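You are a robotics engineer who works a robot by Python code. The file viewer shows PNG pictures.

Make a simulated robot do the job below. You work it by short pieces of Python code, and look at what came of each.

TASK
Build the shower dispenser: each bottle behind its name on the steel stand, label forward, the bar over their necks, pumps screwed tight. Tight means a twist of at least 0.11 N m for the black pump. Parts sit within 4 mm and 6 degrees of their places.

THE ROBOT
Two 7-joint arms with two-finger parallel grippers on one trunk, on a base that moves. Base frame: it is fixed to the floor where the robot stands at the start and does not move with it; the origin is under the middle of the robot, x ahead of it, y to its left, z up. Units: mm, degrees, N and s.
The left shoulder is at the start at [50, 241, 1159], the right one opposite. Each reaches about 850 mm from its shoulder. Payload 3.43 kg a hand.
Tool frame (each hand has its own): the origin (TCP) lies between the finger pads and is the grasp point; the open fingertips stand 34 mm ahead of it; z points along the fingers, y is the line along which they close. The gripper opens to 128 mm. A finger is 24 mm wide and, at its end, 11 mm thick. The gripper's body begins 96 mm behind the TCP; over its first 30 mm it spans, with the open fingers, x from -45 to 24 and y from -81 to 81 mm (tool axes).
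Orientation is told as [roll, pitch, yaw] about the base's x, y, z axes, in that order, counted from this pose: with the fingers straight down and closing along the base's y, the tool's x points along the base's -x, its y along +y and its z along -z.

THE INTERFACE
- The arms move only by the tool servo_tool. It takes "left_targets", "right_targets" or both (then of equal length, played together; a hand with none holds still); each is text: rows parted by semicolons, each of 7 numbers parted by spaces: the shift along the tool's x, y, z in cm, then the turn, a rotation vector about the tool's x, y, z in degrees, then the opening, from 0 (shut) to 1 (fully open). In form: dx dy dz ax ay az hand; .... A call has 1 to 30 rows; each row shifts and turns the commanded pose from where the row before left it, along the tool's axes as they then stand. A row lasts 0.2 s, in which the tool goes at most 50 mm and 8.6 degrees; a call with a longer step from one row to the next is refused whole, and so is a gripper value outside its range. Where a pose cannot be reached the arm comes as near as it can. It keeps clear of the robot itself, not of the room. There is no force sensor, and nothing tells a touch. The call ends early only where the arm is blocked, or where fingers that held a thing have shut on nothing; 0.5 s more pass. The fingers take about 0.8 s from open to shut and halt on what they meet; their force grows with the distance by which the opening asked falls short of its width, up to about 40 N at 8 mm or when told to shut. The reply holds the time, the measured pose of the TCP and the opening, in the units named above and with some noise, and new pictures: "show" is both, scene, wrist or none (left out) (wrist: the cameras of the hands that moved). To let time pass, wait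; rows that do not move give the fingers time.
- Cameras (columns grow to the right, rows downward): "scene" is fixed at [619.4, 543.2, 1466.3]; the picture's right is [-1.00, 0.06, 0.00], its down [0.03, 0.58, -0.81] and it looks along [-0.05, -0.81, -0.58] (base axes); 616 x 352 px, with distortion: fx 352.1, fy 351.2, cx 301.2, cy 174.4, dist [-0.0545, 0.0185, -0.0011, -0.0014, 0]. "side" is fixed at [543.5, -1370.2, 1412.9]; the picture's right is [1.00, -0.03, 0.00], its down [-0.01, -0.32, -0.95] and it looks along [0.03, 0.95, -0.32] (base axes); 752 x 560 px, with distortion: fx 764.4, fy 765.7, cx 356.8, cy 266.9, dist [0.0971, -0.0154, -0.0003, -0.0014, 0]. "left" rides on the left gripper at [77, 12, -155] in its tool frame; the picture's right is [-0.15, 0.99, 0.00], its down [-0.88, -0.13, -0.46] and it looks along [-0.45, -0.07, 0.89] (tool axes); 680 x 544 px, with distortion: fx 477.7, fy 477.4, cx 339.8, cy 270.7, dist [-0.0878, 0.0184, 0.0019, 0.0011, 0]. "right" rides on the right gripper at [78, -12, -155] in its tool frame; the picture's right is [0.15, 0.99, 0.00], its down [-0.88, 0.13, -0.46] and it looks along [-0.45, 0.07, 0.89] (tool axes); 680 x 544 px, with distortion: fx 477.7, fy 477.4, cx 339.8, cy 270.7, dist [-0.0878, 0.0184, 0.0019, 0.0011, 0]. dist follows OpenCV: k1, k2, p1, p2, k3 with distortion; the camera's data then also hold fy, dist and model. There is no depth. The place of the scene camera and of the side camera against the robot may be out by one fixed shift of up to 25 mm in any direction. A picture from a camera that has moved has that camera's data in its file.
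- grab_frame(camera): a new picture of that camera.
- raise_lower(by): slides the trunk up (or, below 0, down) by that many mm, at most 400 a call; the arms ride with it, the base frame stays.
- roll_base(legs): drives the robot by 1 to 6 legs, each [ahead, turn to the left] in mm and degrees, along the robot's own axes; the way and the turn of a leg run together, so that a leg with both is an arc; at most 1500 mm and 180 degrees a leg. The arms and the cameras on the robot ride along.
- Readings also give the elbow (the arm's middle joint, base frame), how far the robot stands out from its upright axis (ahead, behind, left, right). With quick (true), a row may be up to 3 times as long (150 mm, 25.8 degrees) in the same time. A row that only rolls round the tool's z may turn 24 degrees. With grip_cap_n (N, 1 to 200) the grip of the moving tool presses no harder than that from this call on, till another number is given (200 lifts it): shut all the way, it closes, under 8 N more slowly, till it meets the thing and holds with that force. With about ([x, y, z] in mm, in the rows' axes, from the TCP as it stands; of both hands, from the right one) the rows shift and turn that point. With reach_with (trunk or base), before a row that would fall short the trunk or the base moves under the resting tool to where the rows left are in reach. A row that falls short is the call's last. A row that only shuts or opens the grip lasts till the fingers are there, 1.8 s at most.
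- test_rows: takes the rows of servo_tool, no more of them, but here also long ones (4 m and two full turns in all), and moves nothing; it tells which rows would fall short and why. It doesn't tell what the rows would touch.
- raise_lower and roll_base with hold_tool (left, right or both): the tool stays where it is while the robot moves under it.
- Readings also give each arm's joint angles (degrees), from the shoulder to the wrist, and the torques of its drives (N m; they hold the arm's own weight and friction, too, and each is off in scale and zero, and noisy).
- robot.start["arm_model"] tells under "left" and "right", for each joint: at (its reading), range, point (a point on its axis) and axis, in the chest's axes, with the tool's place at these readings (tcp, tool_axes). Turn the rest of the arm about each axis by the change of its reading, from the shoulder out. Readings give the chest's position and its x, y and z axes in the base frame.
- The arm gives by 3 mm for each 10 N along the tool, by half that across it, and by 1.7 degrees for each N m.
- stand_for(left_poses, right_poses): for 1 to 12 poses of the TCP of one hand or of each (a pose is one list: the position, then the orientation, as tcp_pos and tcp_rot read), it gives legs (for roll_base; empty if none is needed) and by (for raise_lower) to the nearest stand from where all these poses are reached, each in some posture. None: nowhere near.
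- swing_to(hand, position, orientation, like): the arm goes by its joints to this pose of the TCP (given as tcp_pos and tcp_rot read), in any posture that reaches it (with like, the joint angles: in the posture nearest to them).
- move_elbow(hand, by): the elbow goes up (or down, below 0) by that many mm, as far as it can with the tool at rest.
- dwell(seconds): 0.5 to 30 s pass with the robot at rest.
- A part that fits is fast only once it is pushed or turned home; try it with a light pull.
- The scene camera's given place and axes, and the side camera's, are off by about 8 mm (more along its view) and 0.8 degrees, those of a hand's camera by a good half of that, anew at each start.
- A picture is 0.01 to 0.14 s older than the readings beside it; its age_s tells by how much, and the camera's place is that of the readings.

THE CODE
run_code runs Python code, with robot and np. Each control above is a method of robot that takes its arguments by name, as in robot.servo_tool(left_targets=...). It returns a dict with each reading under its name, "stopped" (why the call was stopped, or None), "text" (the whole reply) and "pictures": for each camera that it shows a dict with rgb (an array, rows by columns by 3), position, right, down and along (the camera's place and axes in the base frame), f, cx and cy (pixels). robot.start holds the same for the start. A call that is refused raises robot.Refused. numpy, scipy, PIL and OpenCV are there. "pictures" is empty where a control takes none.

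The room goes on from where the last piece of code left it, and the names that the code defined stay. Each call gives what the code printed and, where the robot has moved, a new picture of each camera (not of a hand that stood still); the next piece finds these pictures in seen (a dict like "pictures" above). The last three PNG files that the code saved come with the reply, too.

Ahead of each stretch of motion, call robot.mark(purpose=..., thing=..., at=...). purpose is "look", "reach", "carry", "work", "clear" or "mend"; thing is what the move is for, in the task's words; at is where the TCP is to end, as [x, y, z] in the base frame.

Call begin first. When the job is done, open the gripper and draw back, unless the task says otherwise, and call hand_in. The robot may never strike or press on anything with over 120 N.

Request:
begin()

```text
The code runs in /workdir/runs/start0.
time: 0.0
left_tcp_pos: [440.4, 7.7, 1123.1]
left_tcp_rot: [0.1, -0.2, 0.1]
left_gripper_width: 127.7
left_joint angles: [127.0, 9.7, -104.0, 79.0, -53.1, 91.1, -114.9]
left_joint torques: [12.36, 1.65, 4.83, -3.02, 0.0, 0.06, -0.02]
left_elbow: [301.5, 273.4, 1341.1]
right_tcp_pos: [322.0, -300.0, 1139.7]
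right_tcp_rot: [0.0, 0.1, 0.1]
right_gripper_width: 128.1
right_joint angles: [-3.3, 129.0, 28.9, 117.0, -45.0, 90.2, -141.4]
right_joint torques: [4.8, 5.95, 3.35, -3.15, -0.02, 0.0, -0.13]
right_elbow: [78.4, -476.4, 1359.0]
trunk travel left (down, up): [-330.0, 71.0]
robot x, y, heading: [0.2, 2.1, 0.0]
stands out: [486.0, 280.0, 340.0, 551.0]
chest position: [-0.3, 1.0, 1158.5]
chest axes: [[1.0, 0.0, 0.0], [0.0, 1.0, 0.0], [0.0, 0.0, 1.0]]
at 0 s; pictures: scene, right, left, side
```

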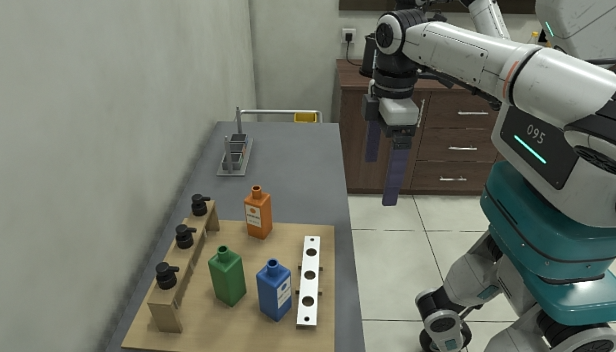

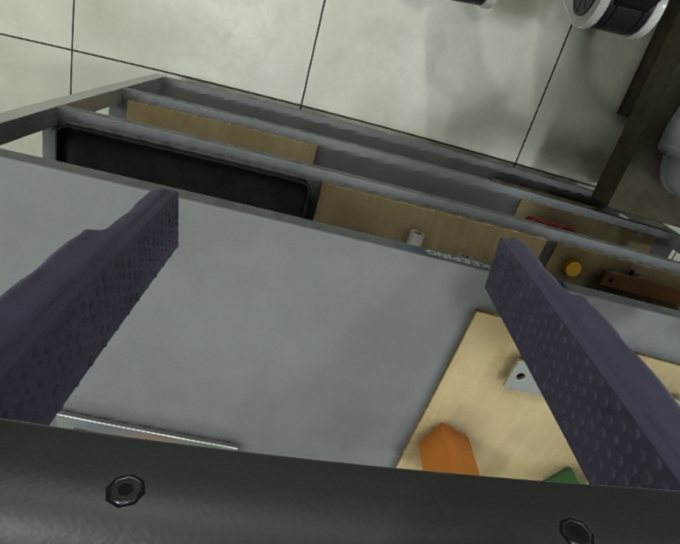

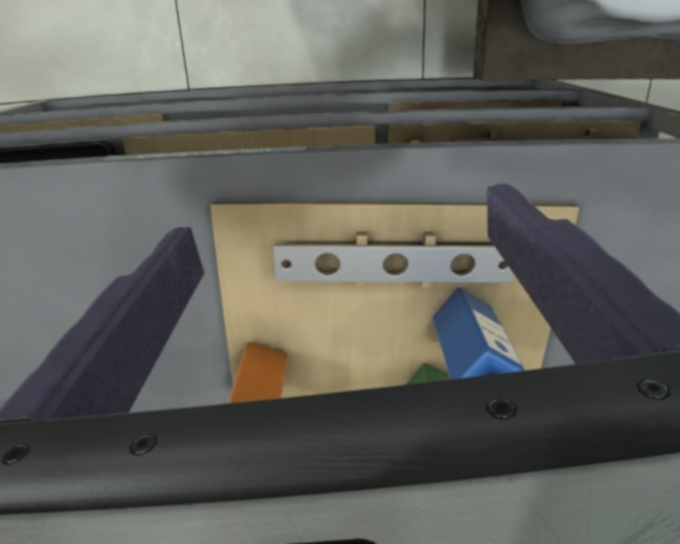

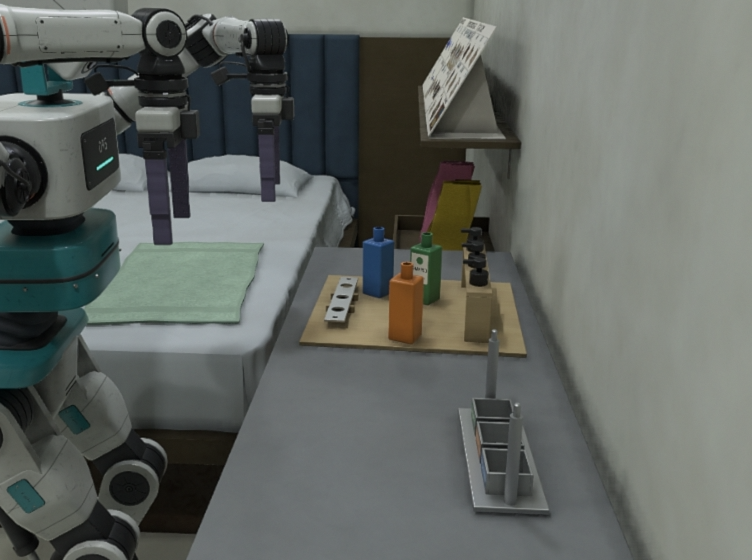

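```python
import cv2, json
from PIL import Image
S=robot.start
print(S.keys())
print(json.dumps(S['arm_model'],default=lambda o: np.array(o).tolist()))
for k,p in S['pictures'].items():
    print(k,{a:(b if a!='rgb' else b.shape) for a,b in p.items()})
def crop(p,box,s,name):
    im=p['rgb'] if isinstance(p,dict) else p
    x0,y0,x1,y1=box
    c=cv2.resize(np.ascontiguousarray(im[y0:y1,x0:x1]).astype(np.uint8),None,fx=s,fy=s,interpolation=cv2.INTER_CUBIC)
    Image.fromarray(c).save(name)
P=S['pictures']
crop(P['scene'],(110,170,350,352),5,'a.png')
crop(P['side'],(290,210,550,370),5,'b.png')
crop(P['side'],(430,315,580,525),5,'c.png')
```

```text
dict_keys(['stopped', 'text', 'time', 'left_tcp_pos', 'left_tcp_rot', 'left_gripper_width', 'left_joint angles', 'left_joint torques', 'left_elbow', 'right_tcp_pos', 'right_tcp_rot', 'right_gripper_width', 'right_joint angles', 'right_joint torques', 'right_elbow', 'trunk travel left (down, up)', 'robot x, y, heading', 'stands out', 'chest position', 'chest axes', 'pictures', 'arm_model'])
{"left": {"at": [126.98, 9.74, -104.03, 79.05, -53.14, 91.06, -114.85], "range": [[-66.0, 170.0], [-23.0, 147.0], [-147.0, 147.0], [2.0, 144.0], [-164.0, 164.0], [-115.0, 115.0], [-172.0, 172.0]], "point": [[50.0, 176.8, 0.0], [50.0, 241.2, 0.0], [123.2, 256.9, 55.1], [299.6, 274.5, 181.9], [354.5, 194.4, 195.8], [440.5, 9.5, 199.7], [440.5, 9.4, 144.7]], "axis": [[0.0, -1.0, 0.0], [-0.6016, 0.0, 0.7988], [-0.7873, -0.1692, -0.5929], [0.5508, 0.239, -0.7997], [-0.4216, 0.9066, -0.0194], [0.9068, 0.4217, 0.0006], [-0.0009, 0.0006, 1.0]], "slides": [false, false, false, false, false, false, false], "tcp": [440.7, 9.3, -36.3], "tool_axes": [[-1.0, -0.0015, -0.0009], [-0.0015, 1.0, -0.0006], [0.0009, -0.0006, -1.0]]}, "right": {"at": [-3.28, 129.02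, 28.86, 117.0, -44.98, 90.19, -141.44], "range": [[-66.0, 170.0], [-23.0, 147.0], [-147.0, 147.0], [2.0, 144.0], [-164.0, 164.0], [-115.0, 115.0], [-172.0, 172.0]], "point": [[50.0, -176.7, 0.0], [50.0, -241.1, 0.0], [53.4, -313.4, 58.5], [79.1, -475.9, 201.3], [162.9, -427.2, 215.8], [322.4, -300.0, 216.5], [322.4, -300.0, 161.5]], "axis": [[0.0, -1.0, 0.0], [-0.9984, 0.0, 0.0573], [0.0361, -0.7769, 0.6285], [-0.4429, 0.5514, 0.707], [0.7818, 0.6235, 0.0036], [-0.6235, 0.7818, 0.0002], [0.0, 0.0002, -1.0]], "slides": [false, false, false, false, false, false, false], "tcp": [322.4, -299.9, -19.5], "tool_axes": [[-1.0, -0.0002, 0.0], [-0.0002, 1.0, 0.0002], [0.0, 0.0002, -1.0]]}}
scene {'position': array([ 619.4,  543.2, 1466.3]), 'right': array([-0.9983,  0.0581,  0.    ]), 'down': array([ 0.0338,  0.5805, -0.8136]), 'along': array([-0.0473, -0.8122, -0.5815]), 'f': 352.1, 'cx': 301.2, 'cy': 174.4, 'fy': 351.2, 'dist': array([-0.0545,  0.0185, -0.0011, -0.0014,  0.    ]), 'model': 'radial', 'age_s': 0.017, 'rgb': (352, 616, 3)}
right {'position': array([ 245.2, -311.1, 1295.3]), 'right': array([-1.457e-01,  9.893e-01, -7.000e-04]), 'down': array([0.8807, 0.13  , 0.4556]), 'along': array([ 0.4507,  0.0658, -0.8902]), 'f': 477.7, 'cx': 339.8, 'cy': 270.7, 'fy': 477.4, 'dist': array([-0.0878,  0.0184,  0.0019,  0.0011,  0.    ]), 'model': 'radial', 'age_s': 0.043, 'rgb': (544, 680, 3)}
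left {'position': array([ 364.2,   20.2, 1278.1]), 'right': array([ 1.445e-01,  9.895e-01, -5.000e-04]), 'down': array([ 0.8808, -0.1285,  0.4557]), 'along': array([ 0.4508, -0.0663, -0.8902]), 'f': 477.7, 'cx': 339.8, 'cy': 270.7, 'fy': 477.4, 'dist': array([-0.0878,  0.0184,  0.0019,  0.0011,  0.    ]), 'model': 'radial', 'age_s': 0.015, 'rgb': (544, 680, 3)}
side {'position': array([  543.5, -1370.2,  1412.9]), 'right': array([ 0.9994, -0.0339,  0.    ]), 'down': array([-0.0107, -0.3167, -0.9485]), 'along': array([ 0.0321,  0.9479, -0.3169]), 'f': 764.4, 'cx': 356.8, 'cy': 266.9, 'fy': 765.7, 'dist': array([ 0.0971, -0.0154, -0.0003, -0.0014,  0.    ]), 'model': 'radial', 'age_s': 0.02, 'rgb': (560, 752, 3)}
at 0 s; pictures: a.png, b.png, c.png
```

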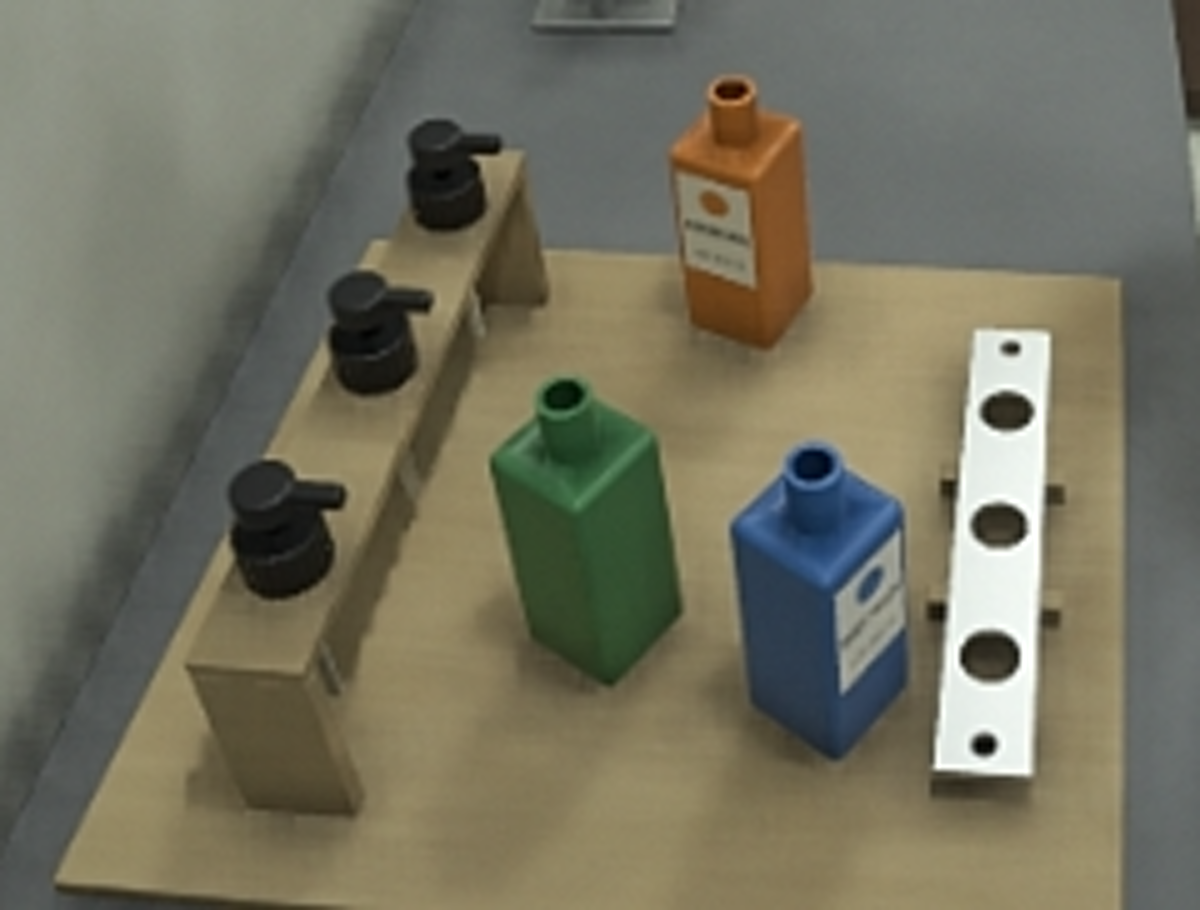

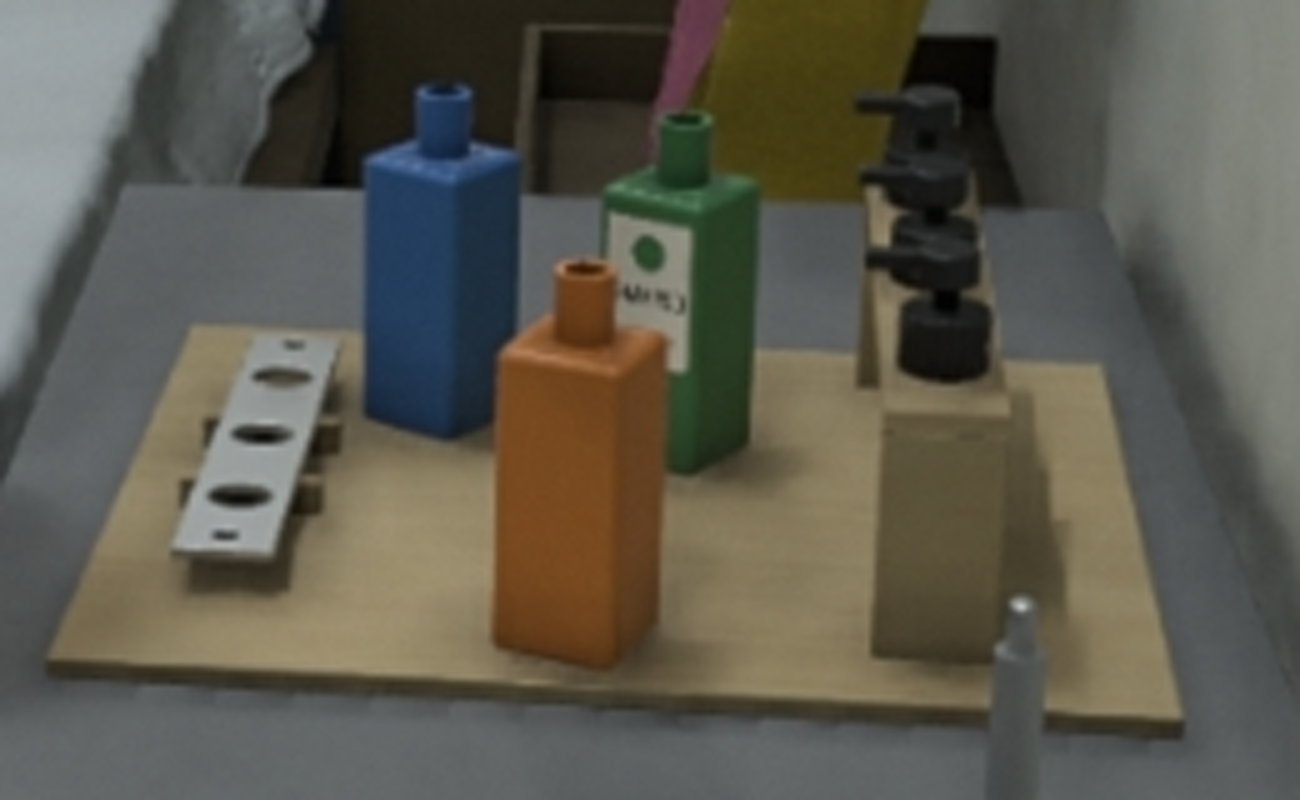

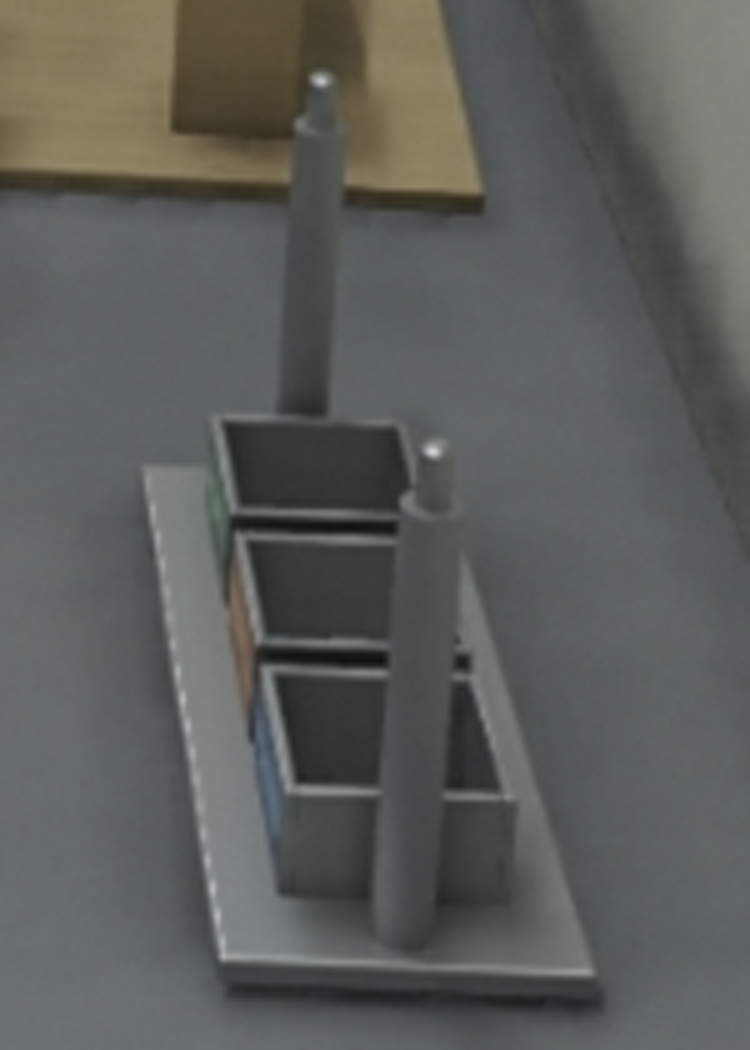

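```python
def avg(cam,n=8):
    ps=[]
    for i in range(n):
        r=robot.grab_frame(camera=cam)
        ps.append(r['pictures'][cam])
    p=dict(ps[-1])
    p['rgb']=np.mean([q['rgb'].astype(float) for q in ps],0)
    for k in ['position','right','down','along']:
        p[k]=np.mean([q[k] for q in ps],0)
    return p
A0={c:avg(c) for c in ['scene','side','left','right']}
def Rcam(p):
    R=np.array([p['right'],p['down'],p['along']]).T
    u,s,vt=np.linalg.svd(R); return u@vt
def Kc(p): return np.array([[p['f'],0,p['cx']],[0,p['fy'],p['cy']],[0,0,1.]])
def proj(p,X):
    X=np.atleast_2d(np.array(X,float))
    Xc=(X-p['position'])@Rcam(p)
    uv,_=cv2.projectPoints(Xc,np.zeros(3),np.zeros(3),Kc(p),np.array(p['dist'],float))
    return uv[:,0,:]
def ray(p,uv):
    n=cv2.undistortPointsIter(np.array([[uv]],float),Kc(p),np.array(p['dist'],float),None,None,(cv2.TERM_CRITERIA_COUNT|cv2.TERM_CRITERIA_EPS,50,1e-9))[0,0]
    d=Rcam(p)@np.array([n[0],n[1],1.]); return d/np.linalg.norm(d)
def onz(p,uv,z):
    d=ray(p,uv); o=np.array(p['position']); return o+d*(z-o[2])/d[2]
def tri(*obs):
    Am=np.zeros((3,3)); b=np.zeros(3)
    for p,uv in obs:
        d=ray(p,uv); M=np.eye(3)-np.outer(d,d); Am+=M; b+=M@p['position']
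    X=np.linalg.solve(Am,b)
    res=[np.linalg.norm(np.cross(X-p['position'],ray(p,uv))) for p,uv in obs]
    return X.round(1),np.round(res,1)
def crop(p,box,s,name,grid=10,gain=1.0,pts=None,lines=None):
    im=p['rgb'] if isinstance(p,dict) else p
    x0,y0,x1,y1=box
    c=cv2.resize(np.ascontiguousarray(im[y0:y1,x0:x1]).astype(np.float32),None,fx=s,fy=s,interpolation=cv2.INTER_CUBIC)
    c=np.ascontiguousarray(np.clip(c*gain,0,255).astype(np.uint8))
    f=lambda u,v:(int(round(((u-x0+0.5)*s-0.5)*16)),int(round(((v-y0+0.5)*s-0.5)*16)))
    if grid:
        for u in range((x0//grid+1)*grid,x1,grid):
            X=int((u-x0+0.5)*s); cv2.line(c,(X,0),(X,8),(255,255,0),1); cv2.putText(c,str(u),(X-12,20),0,0.35,(255,255,0),1)
        for v in range((y0//grid+1)*grid,y1,grid):
            Y=int((v-y0+0.5)*s); cv2.line(c,(0,Y),(8,Y),(255,255,0),1); cv2.putText(c,str(v),(10,Y+4),0,0.35,(255,255,0),1)
    if pts is not None:
        for u,v in pts: cv2.circle(c,f(u,v),2*16,(255,0,0),-1,cv2.LINE_AA,4)
    if lines is not None:
        for L in lines:
            for a,b in zip(L[:-1],L[1:]):
                cv2.line(c,f(*a),f(*b),(255,0,255),1,cv2.LINE_AA,4)
    Image.fromarray(c).save(name)
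crop(A0['scene'],(205,95,335,185),9,'a.png',gain=1.3)
crop(A0['side'],(410,5,530,160),6,'b.png')
crop(A0['left'],(200,190,600,410),3,'c.png',grid=20)
r=robot.grab_frame(camera='left');print(r['text'])
```

```text
taken
at 0 s; pictures: a.png, b.png, c.png
```

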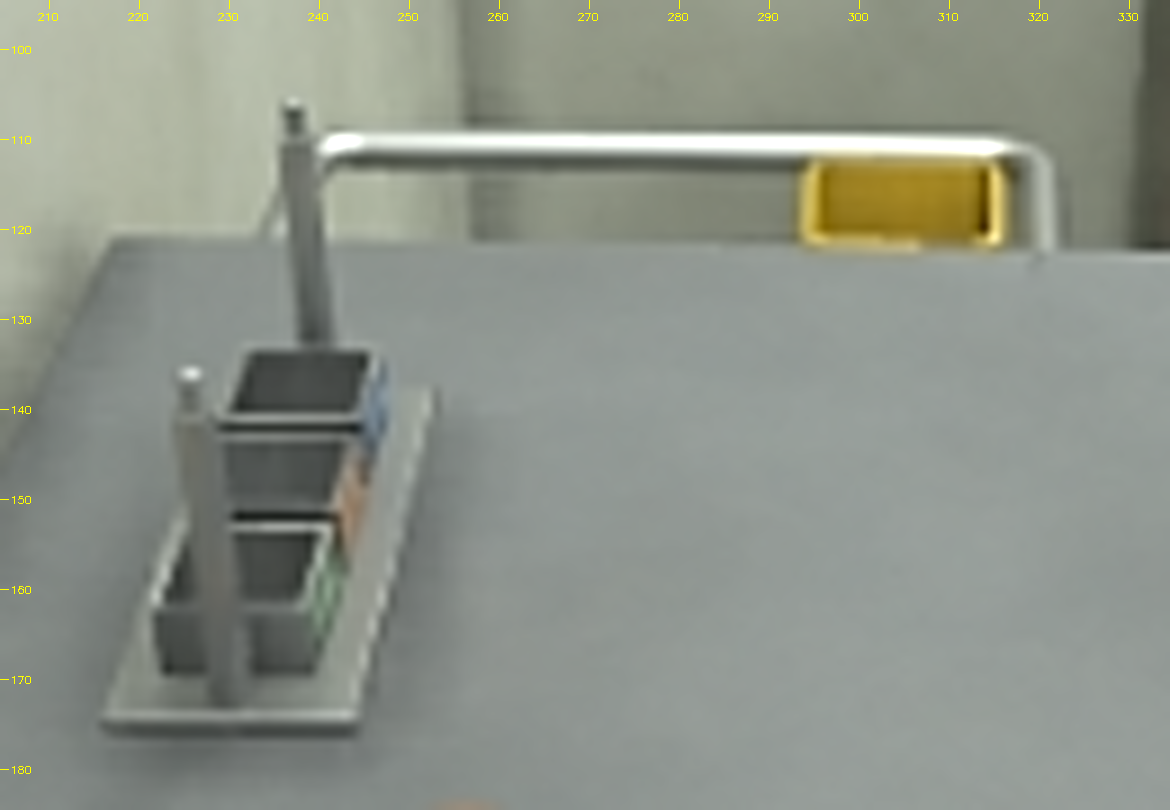

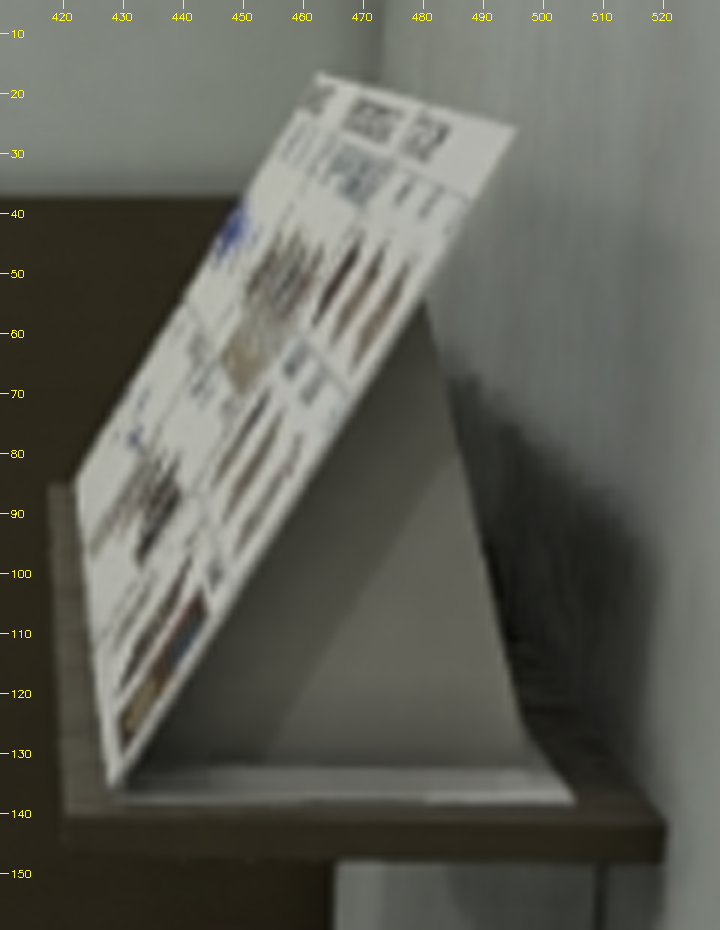

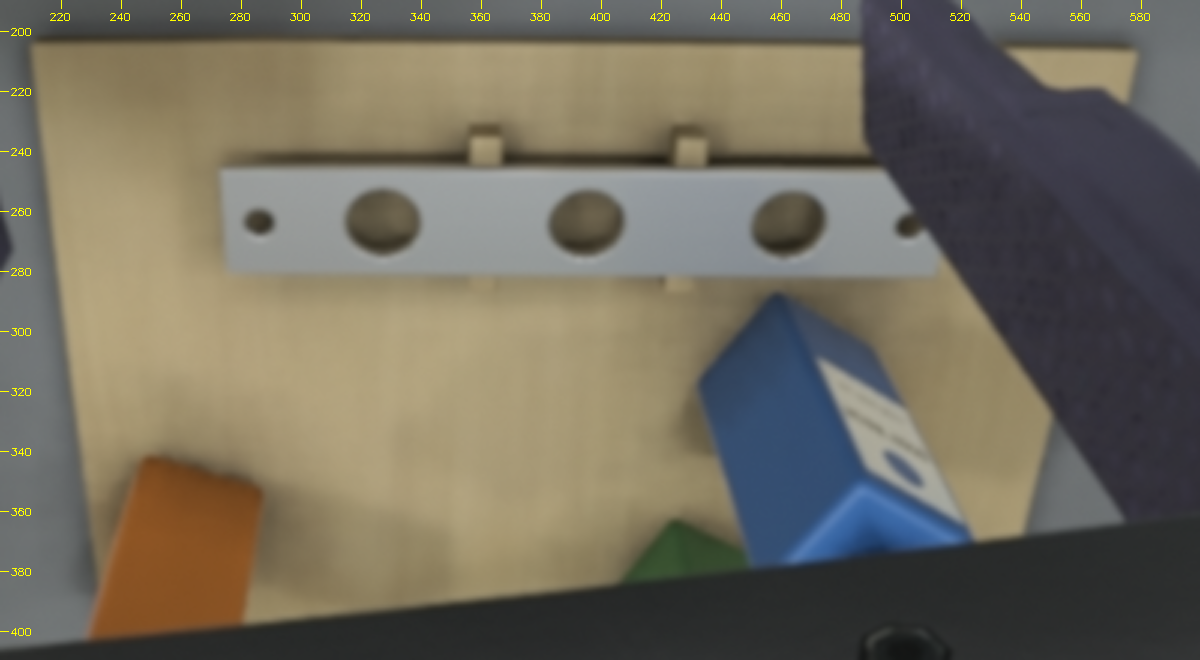

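```python
crop(A0['scene'],(115,180,345,352),6,'a.png',gain=1.2)
crop(A0['side'],(295,215,535,365),6,'b.png',gain=1.3)
crop(A0['side'],(445,320,565,520),7,'c.png',gain=1.4)
```

```text
at 0 s; pictures: a.png, b.png, c.png
```

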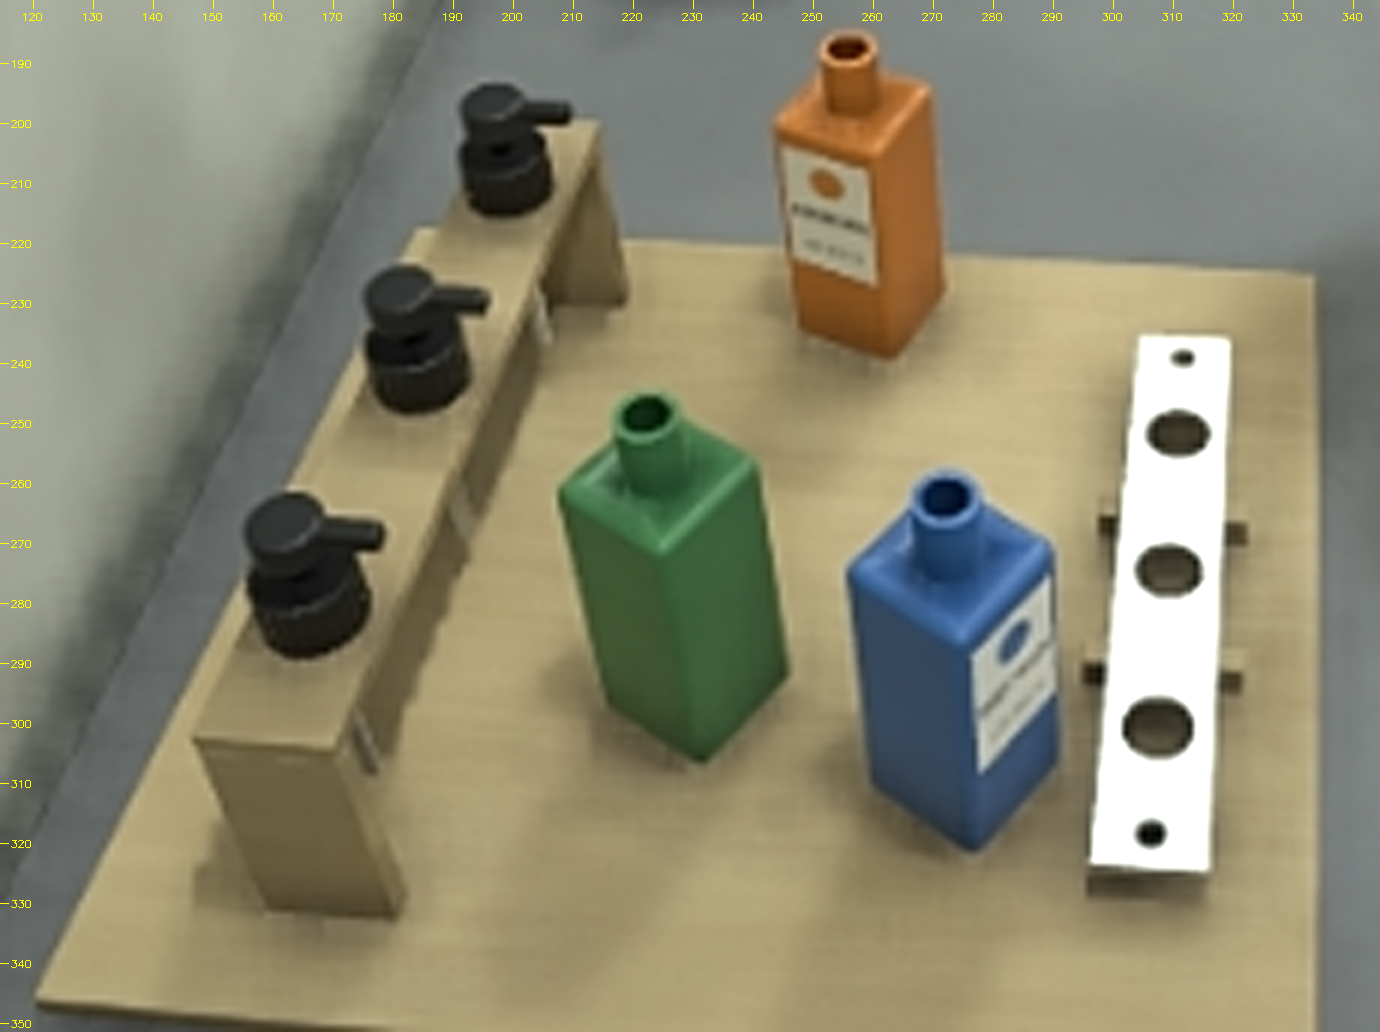

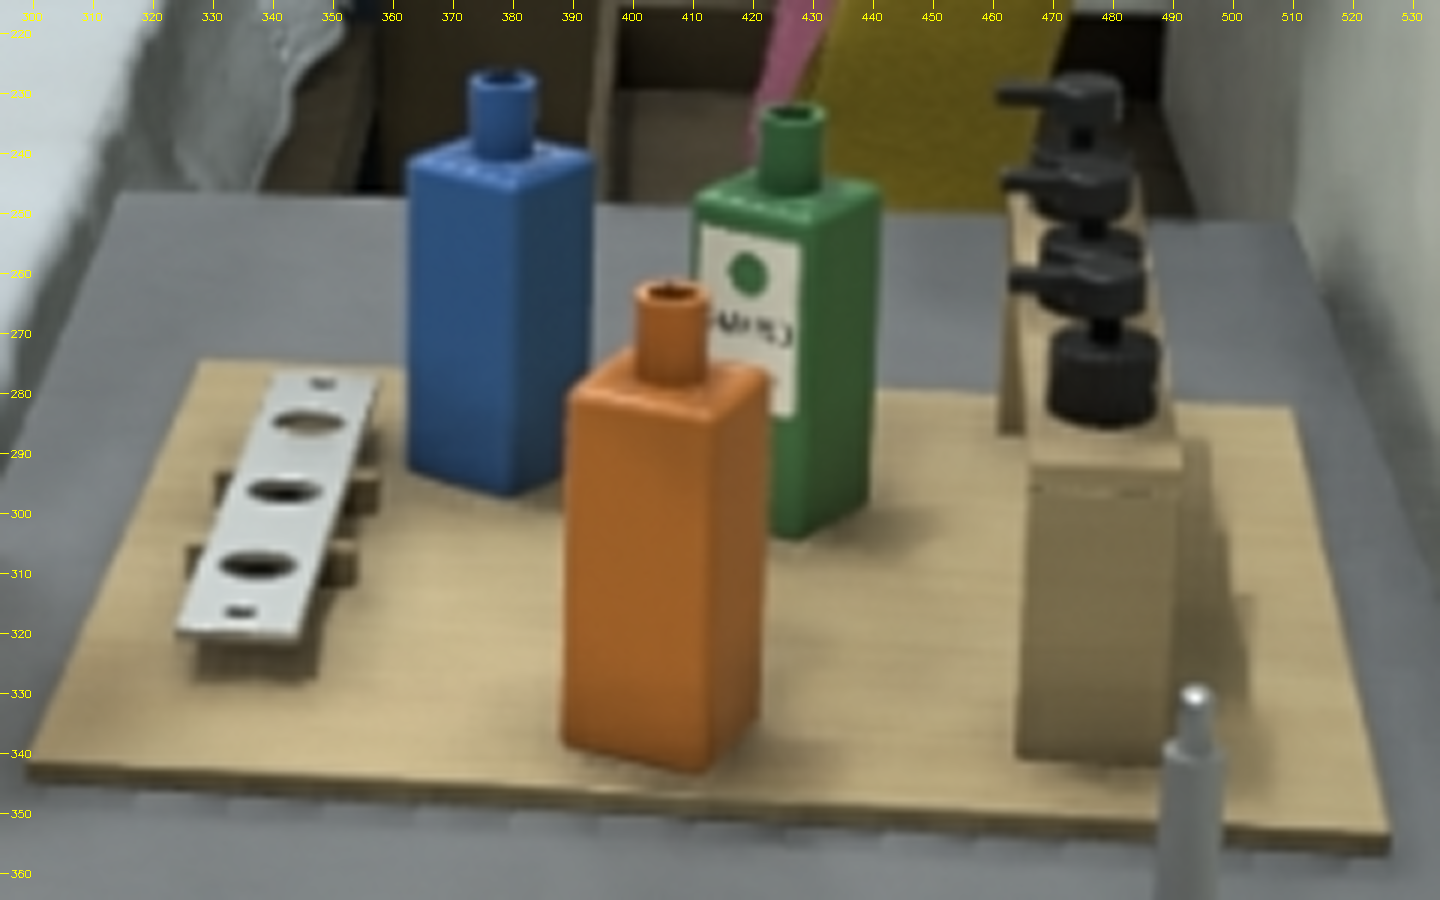

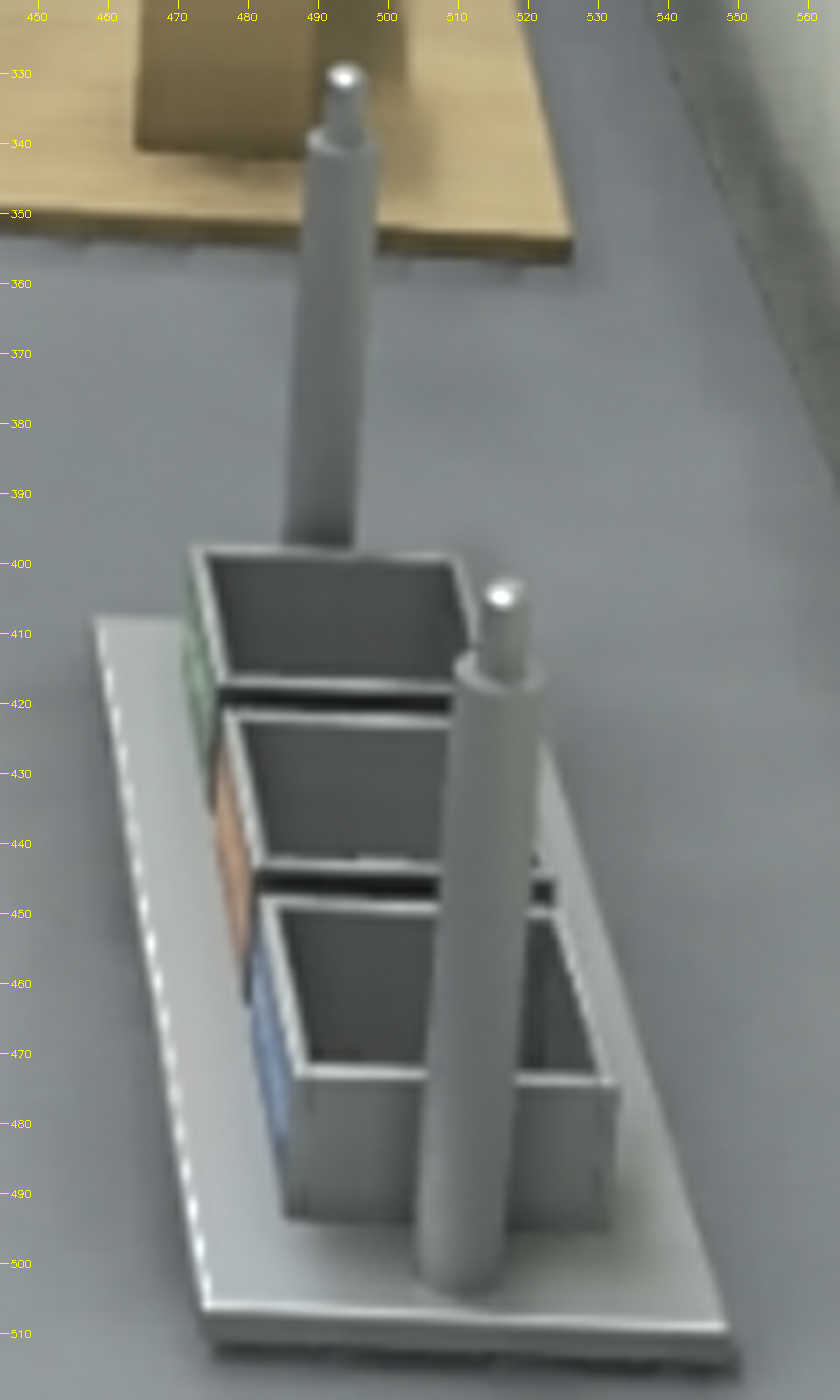

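```python
def px(o,s,X,Y): return (o[0]+(X+.5)/s-.5,o[1]+(Y+.5)/s-.5)
sa=lambda X,Y:px((115,180),6,X,Y); sb=lambda X,Y:px((295,215),6,X,Y); lc=lambda X,Y:px((200,190),3,X,Y)
sa2=lambda X,Y:px((205,95),9,X,Y); sb2=lambda X,Y:px((445,320),7,X,Y)
OBS={
'nO':{'scene':sa(848,47),'side':sb(672,292)},
'nG':{'scene':sa(647,413),'side':sb(792,113)},
'nB':{'scene':sa(946,495),'side':sb(503,77)},
'h0':{'scene':sa(1183,357),'side':sb(240,612),'left':lc(259,221),'right':(521,376.3)},
'h1':{'scene':sa(1178,433),'side':sb(258,565),'left':lc(383,221)},
'h2':{'scene':sa(1169,570),'side':sb(285,491),'left':lc(586,222)},
'h3':{'scene':sa(1158,727),'side':sb(308,422),'left':lc(789,223)},
'h4':{'scene':sa(1151,833),'side':sb(322,384),'left':lc(909,225)},
'bmm':{'scene':sa(1315,274),'side':sb(27,764),'left':lc(32,43),'right':(476,311)},
'bpm':{'scene':sa(416,229),'side':sb(1391,833)},
'bpp':{'scene':sa(35,997),'side':sb(1292,407)},
'bmp':{'side':sb(199,360),'left':lc(1138,49)},
'p0':{'scene':sa(493,102),'side':sb(1105,266)},
'p1':{'scene':sa(398,288),'side':sb(1094,167)},
'p2':{'scene':sa(284,519),'side':sb(1085,85)},
'rmm':{'scene':sa(598,121),'side':sb(1030,464)},
'rmp':{'scene':sa(336,745),'side':sb(1006,193)},
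'postp':{'scene':sa2(190,374),'side':sb2(345,72)},
'postm':{'scene':sa2(293,104),'side':sb2(503,591)},
'smp':{'scene':sa2(358,715),'side':sb2(95,620),'right':(238,447)},
'smm':{'scene':sa2(436,388),'side':sb2(205,1308)},
}
for k,o in OBS.items(): print(k,*tri(*[(A0[c],uv) for c,uv in o.items()]))
def Rz(a):
    a=np.radians(a); return np.array([[np.cos(a),-np.sin(a),0],[np.sin(a),np.cos(a),0],[0,0,1]])
from scipy.spatial.transform import Rotation as Rot
R0=np.diag([-1.,1,-1])
def Rtool(rpy): return Rot.from_euler('xyz',rpy,degrees=True).as_matrix()@R0
def tips(pos,rot,w):
    R=Rtool(rot); out=[]
    for sy in(-1,1):
        for x in(-12,12):
            for t in (0,11):
                out.append(np.array(pos)+R@[x,sy*(w/2+t),34])
    return np.array(out)
T=np.vstack([tips(S['left_tcp_pos'],S['left_tcp_rot'],128),tips(S['right_tcp_pos'],S['right_tcp_rot'],128)])
crop(A0['scene'],(350,110,430,220),9,'a.png',gain=1.3,pts=proj(A0['scene'],T))
crop(A0['side'],(130,130,300,260),7,'b.png',gain=1.3,pts=proj(A0['side'],T))
crop(A0['right'],(0,150,680,500),2,'c.png',grid=50,pts=proj(A0['right'],T[8:]))
```

```text
nO [679.9 -79.8 988. ] [3.9 3.9]
nG [734.5 100.5 990.6] [1.1 1.1]
nB [642.3 139.2 993.2] [3.3 3.3]
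h0 [556.7 -51.3 868.4] [14.7 11.7  8.8  8.5]
h1 [560.1  -9.8 867.1] [13.1  9.8 11.4]
h2 [569.5  54.7 867.3] [12.4 10.1 11.9]
h3 [578.7 119.6 867.8] [11.7 10.5 12.3]
h4 [584.5 158.6 867.9] [11.2 10.5 12.6]
bmm [ 493.4 -116.6  846.5] [14.4 12.6  7.   7.8]
bpm [ 884.1 -150.2  842.4] [1.4 1.4]
bpp [930.  197.3 848.5] [1.9 1.9]
bmp [535.5 217.2 866.3] [2.2 2.2]
p0 [809.8 -56.8 986.8] [0.5 0.5]
p1 [823.4  39.8 988.6] [0.2 0.2]
p2 [836.7 134.  989.1] [1.1 1.1]
rmm [ 783.4 -100.3  940.1] [2.2 2.2]
rmp [820.9 176.  938.9] [1.1 1.1]
postp [ 780.8 -345.4  972.3] [2.6 2.6]
postm [ 766.2 -556.6  967.7] [4.3 4.3]
smp [ 738.8 -359.7  846.2] [15.  11.1 15.4]
smm [ 721.2 -570.9  836.8] [7.1 7.1]
at 0 s; pictures: a.png, b.png, c.png
```

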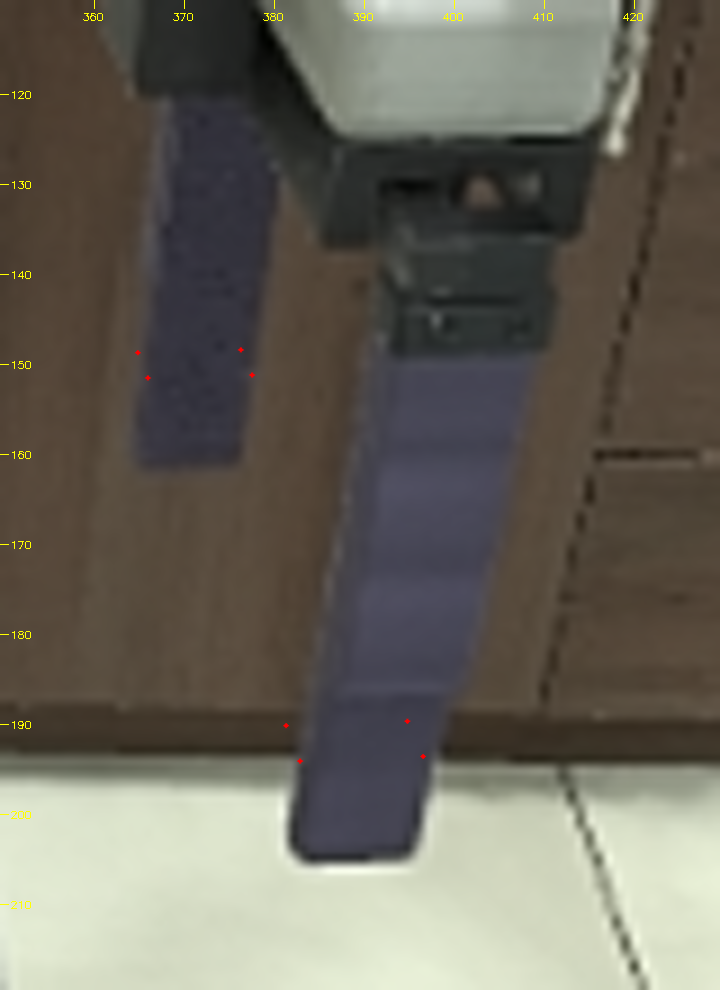

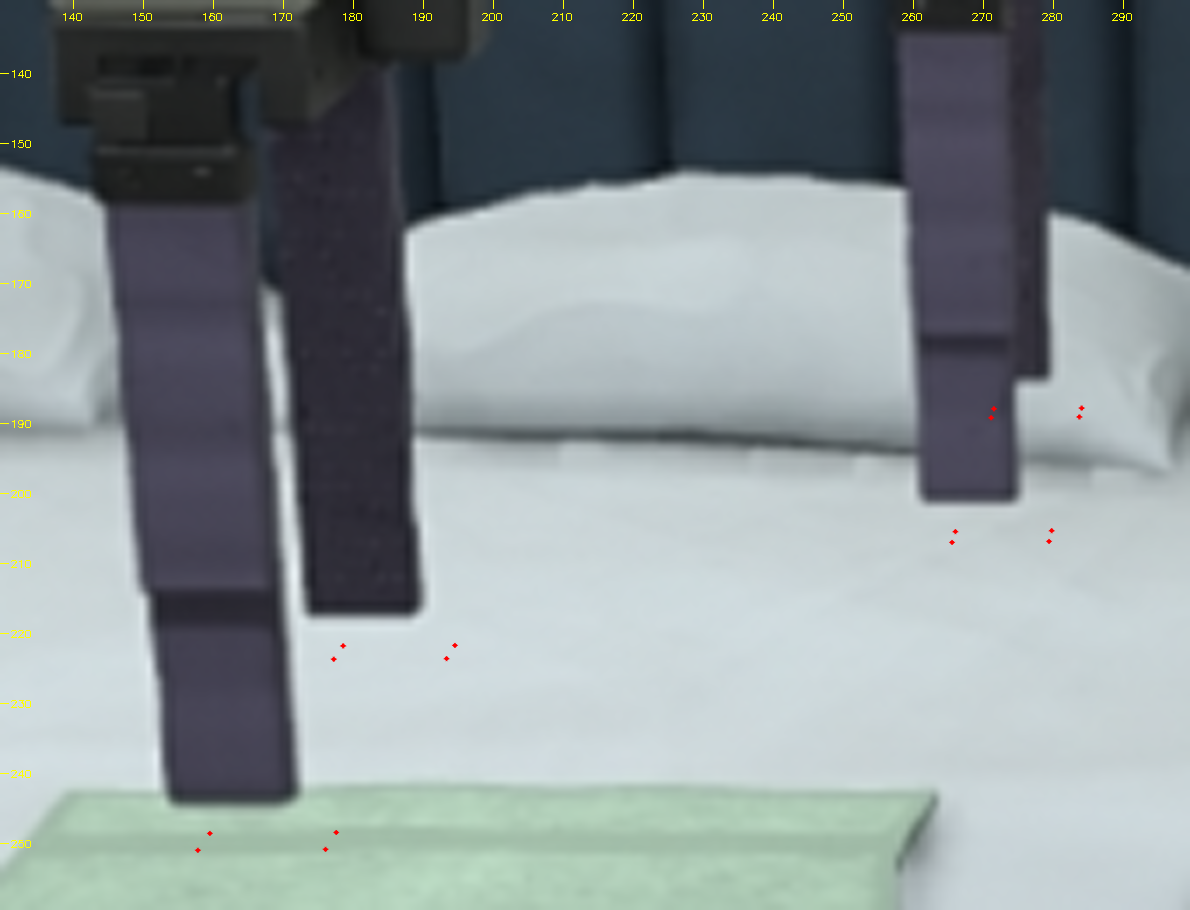

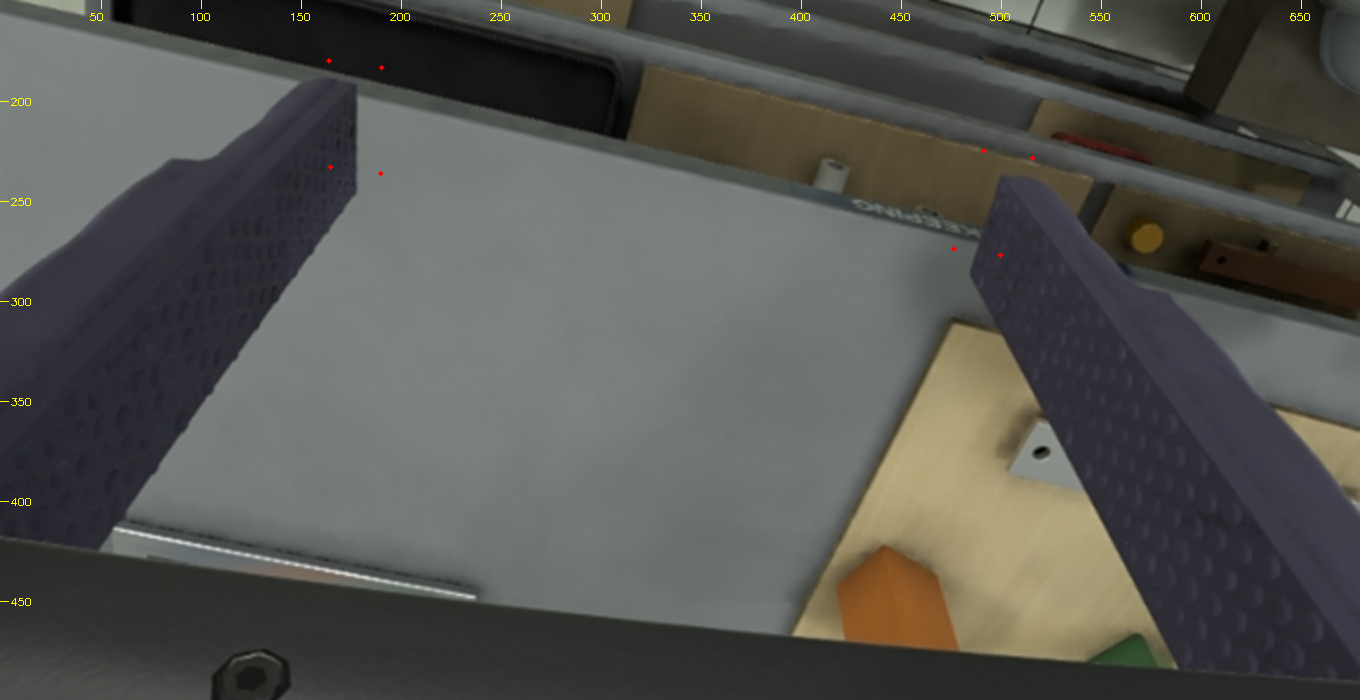

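```python
def mosaic(items,name):
    ims=[]
    for it in items:
        crop(*it[:3],'tmp.jpg',**(it[3] if len(it)>3 else {})); ims.append(np.array(Image.open('tmp.jpg')))
    H=max(i.shape[0] for i in ims)
    Image.fromarray(np.hstack([np.pad(i,((0,H-i.shape[0]),(0,0),(0,0))) for i in ims])).save(name)
mosaic([(A0['left'],(150,210,220,290),8,dict(gain=1.6,pts=proj(A0['left'],T[:8]))),(A0['left'],(470,170,540,250),8,dict(gain=1.6,pts=proj(A0['left'],T[:8])))],'a.png')
mosaic([(A0['right'],(130,175,200,255),8,dict(gain=1.8,pts=proj(A0['right'],T[8:]))),(A0['right'],(470,220,540,300),8,dict(gain=1.8,pts=proj(A0['right'],T[8:])))],'b.png')
mosaic([(A0['scene'],(330,150,616,352),3,dict(gain=1.2,grid=20)),(A0['side'],(0,200,330,560),2,dict(gain=1.4,grid=20))],'c.png')
```

```text
at 0 s; pictures: a.png, b.png, c.png
```

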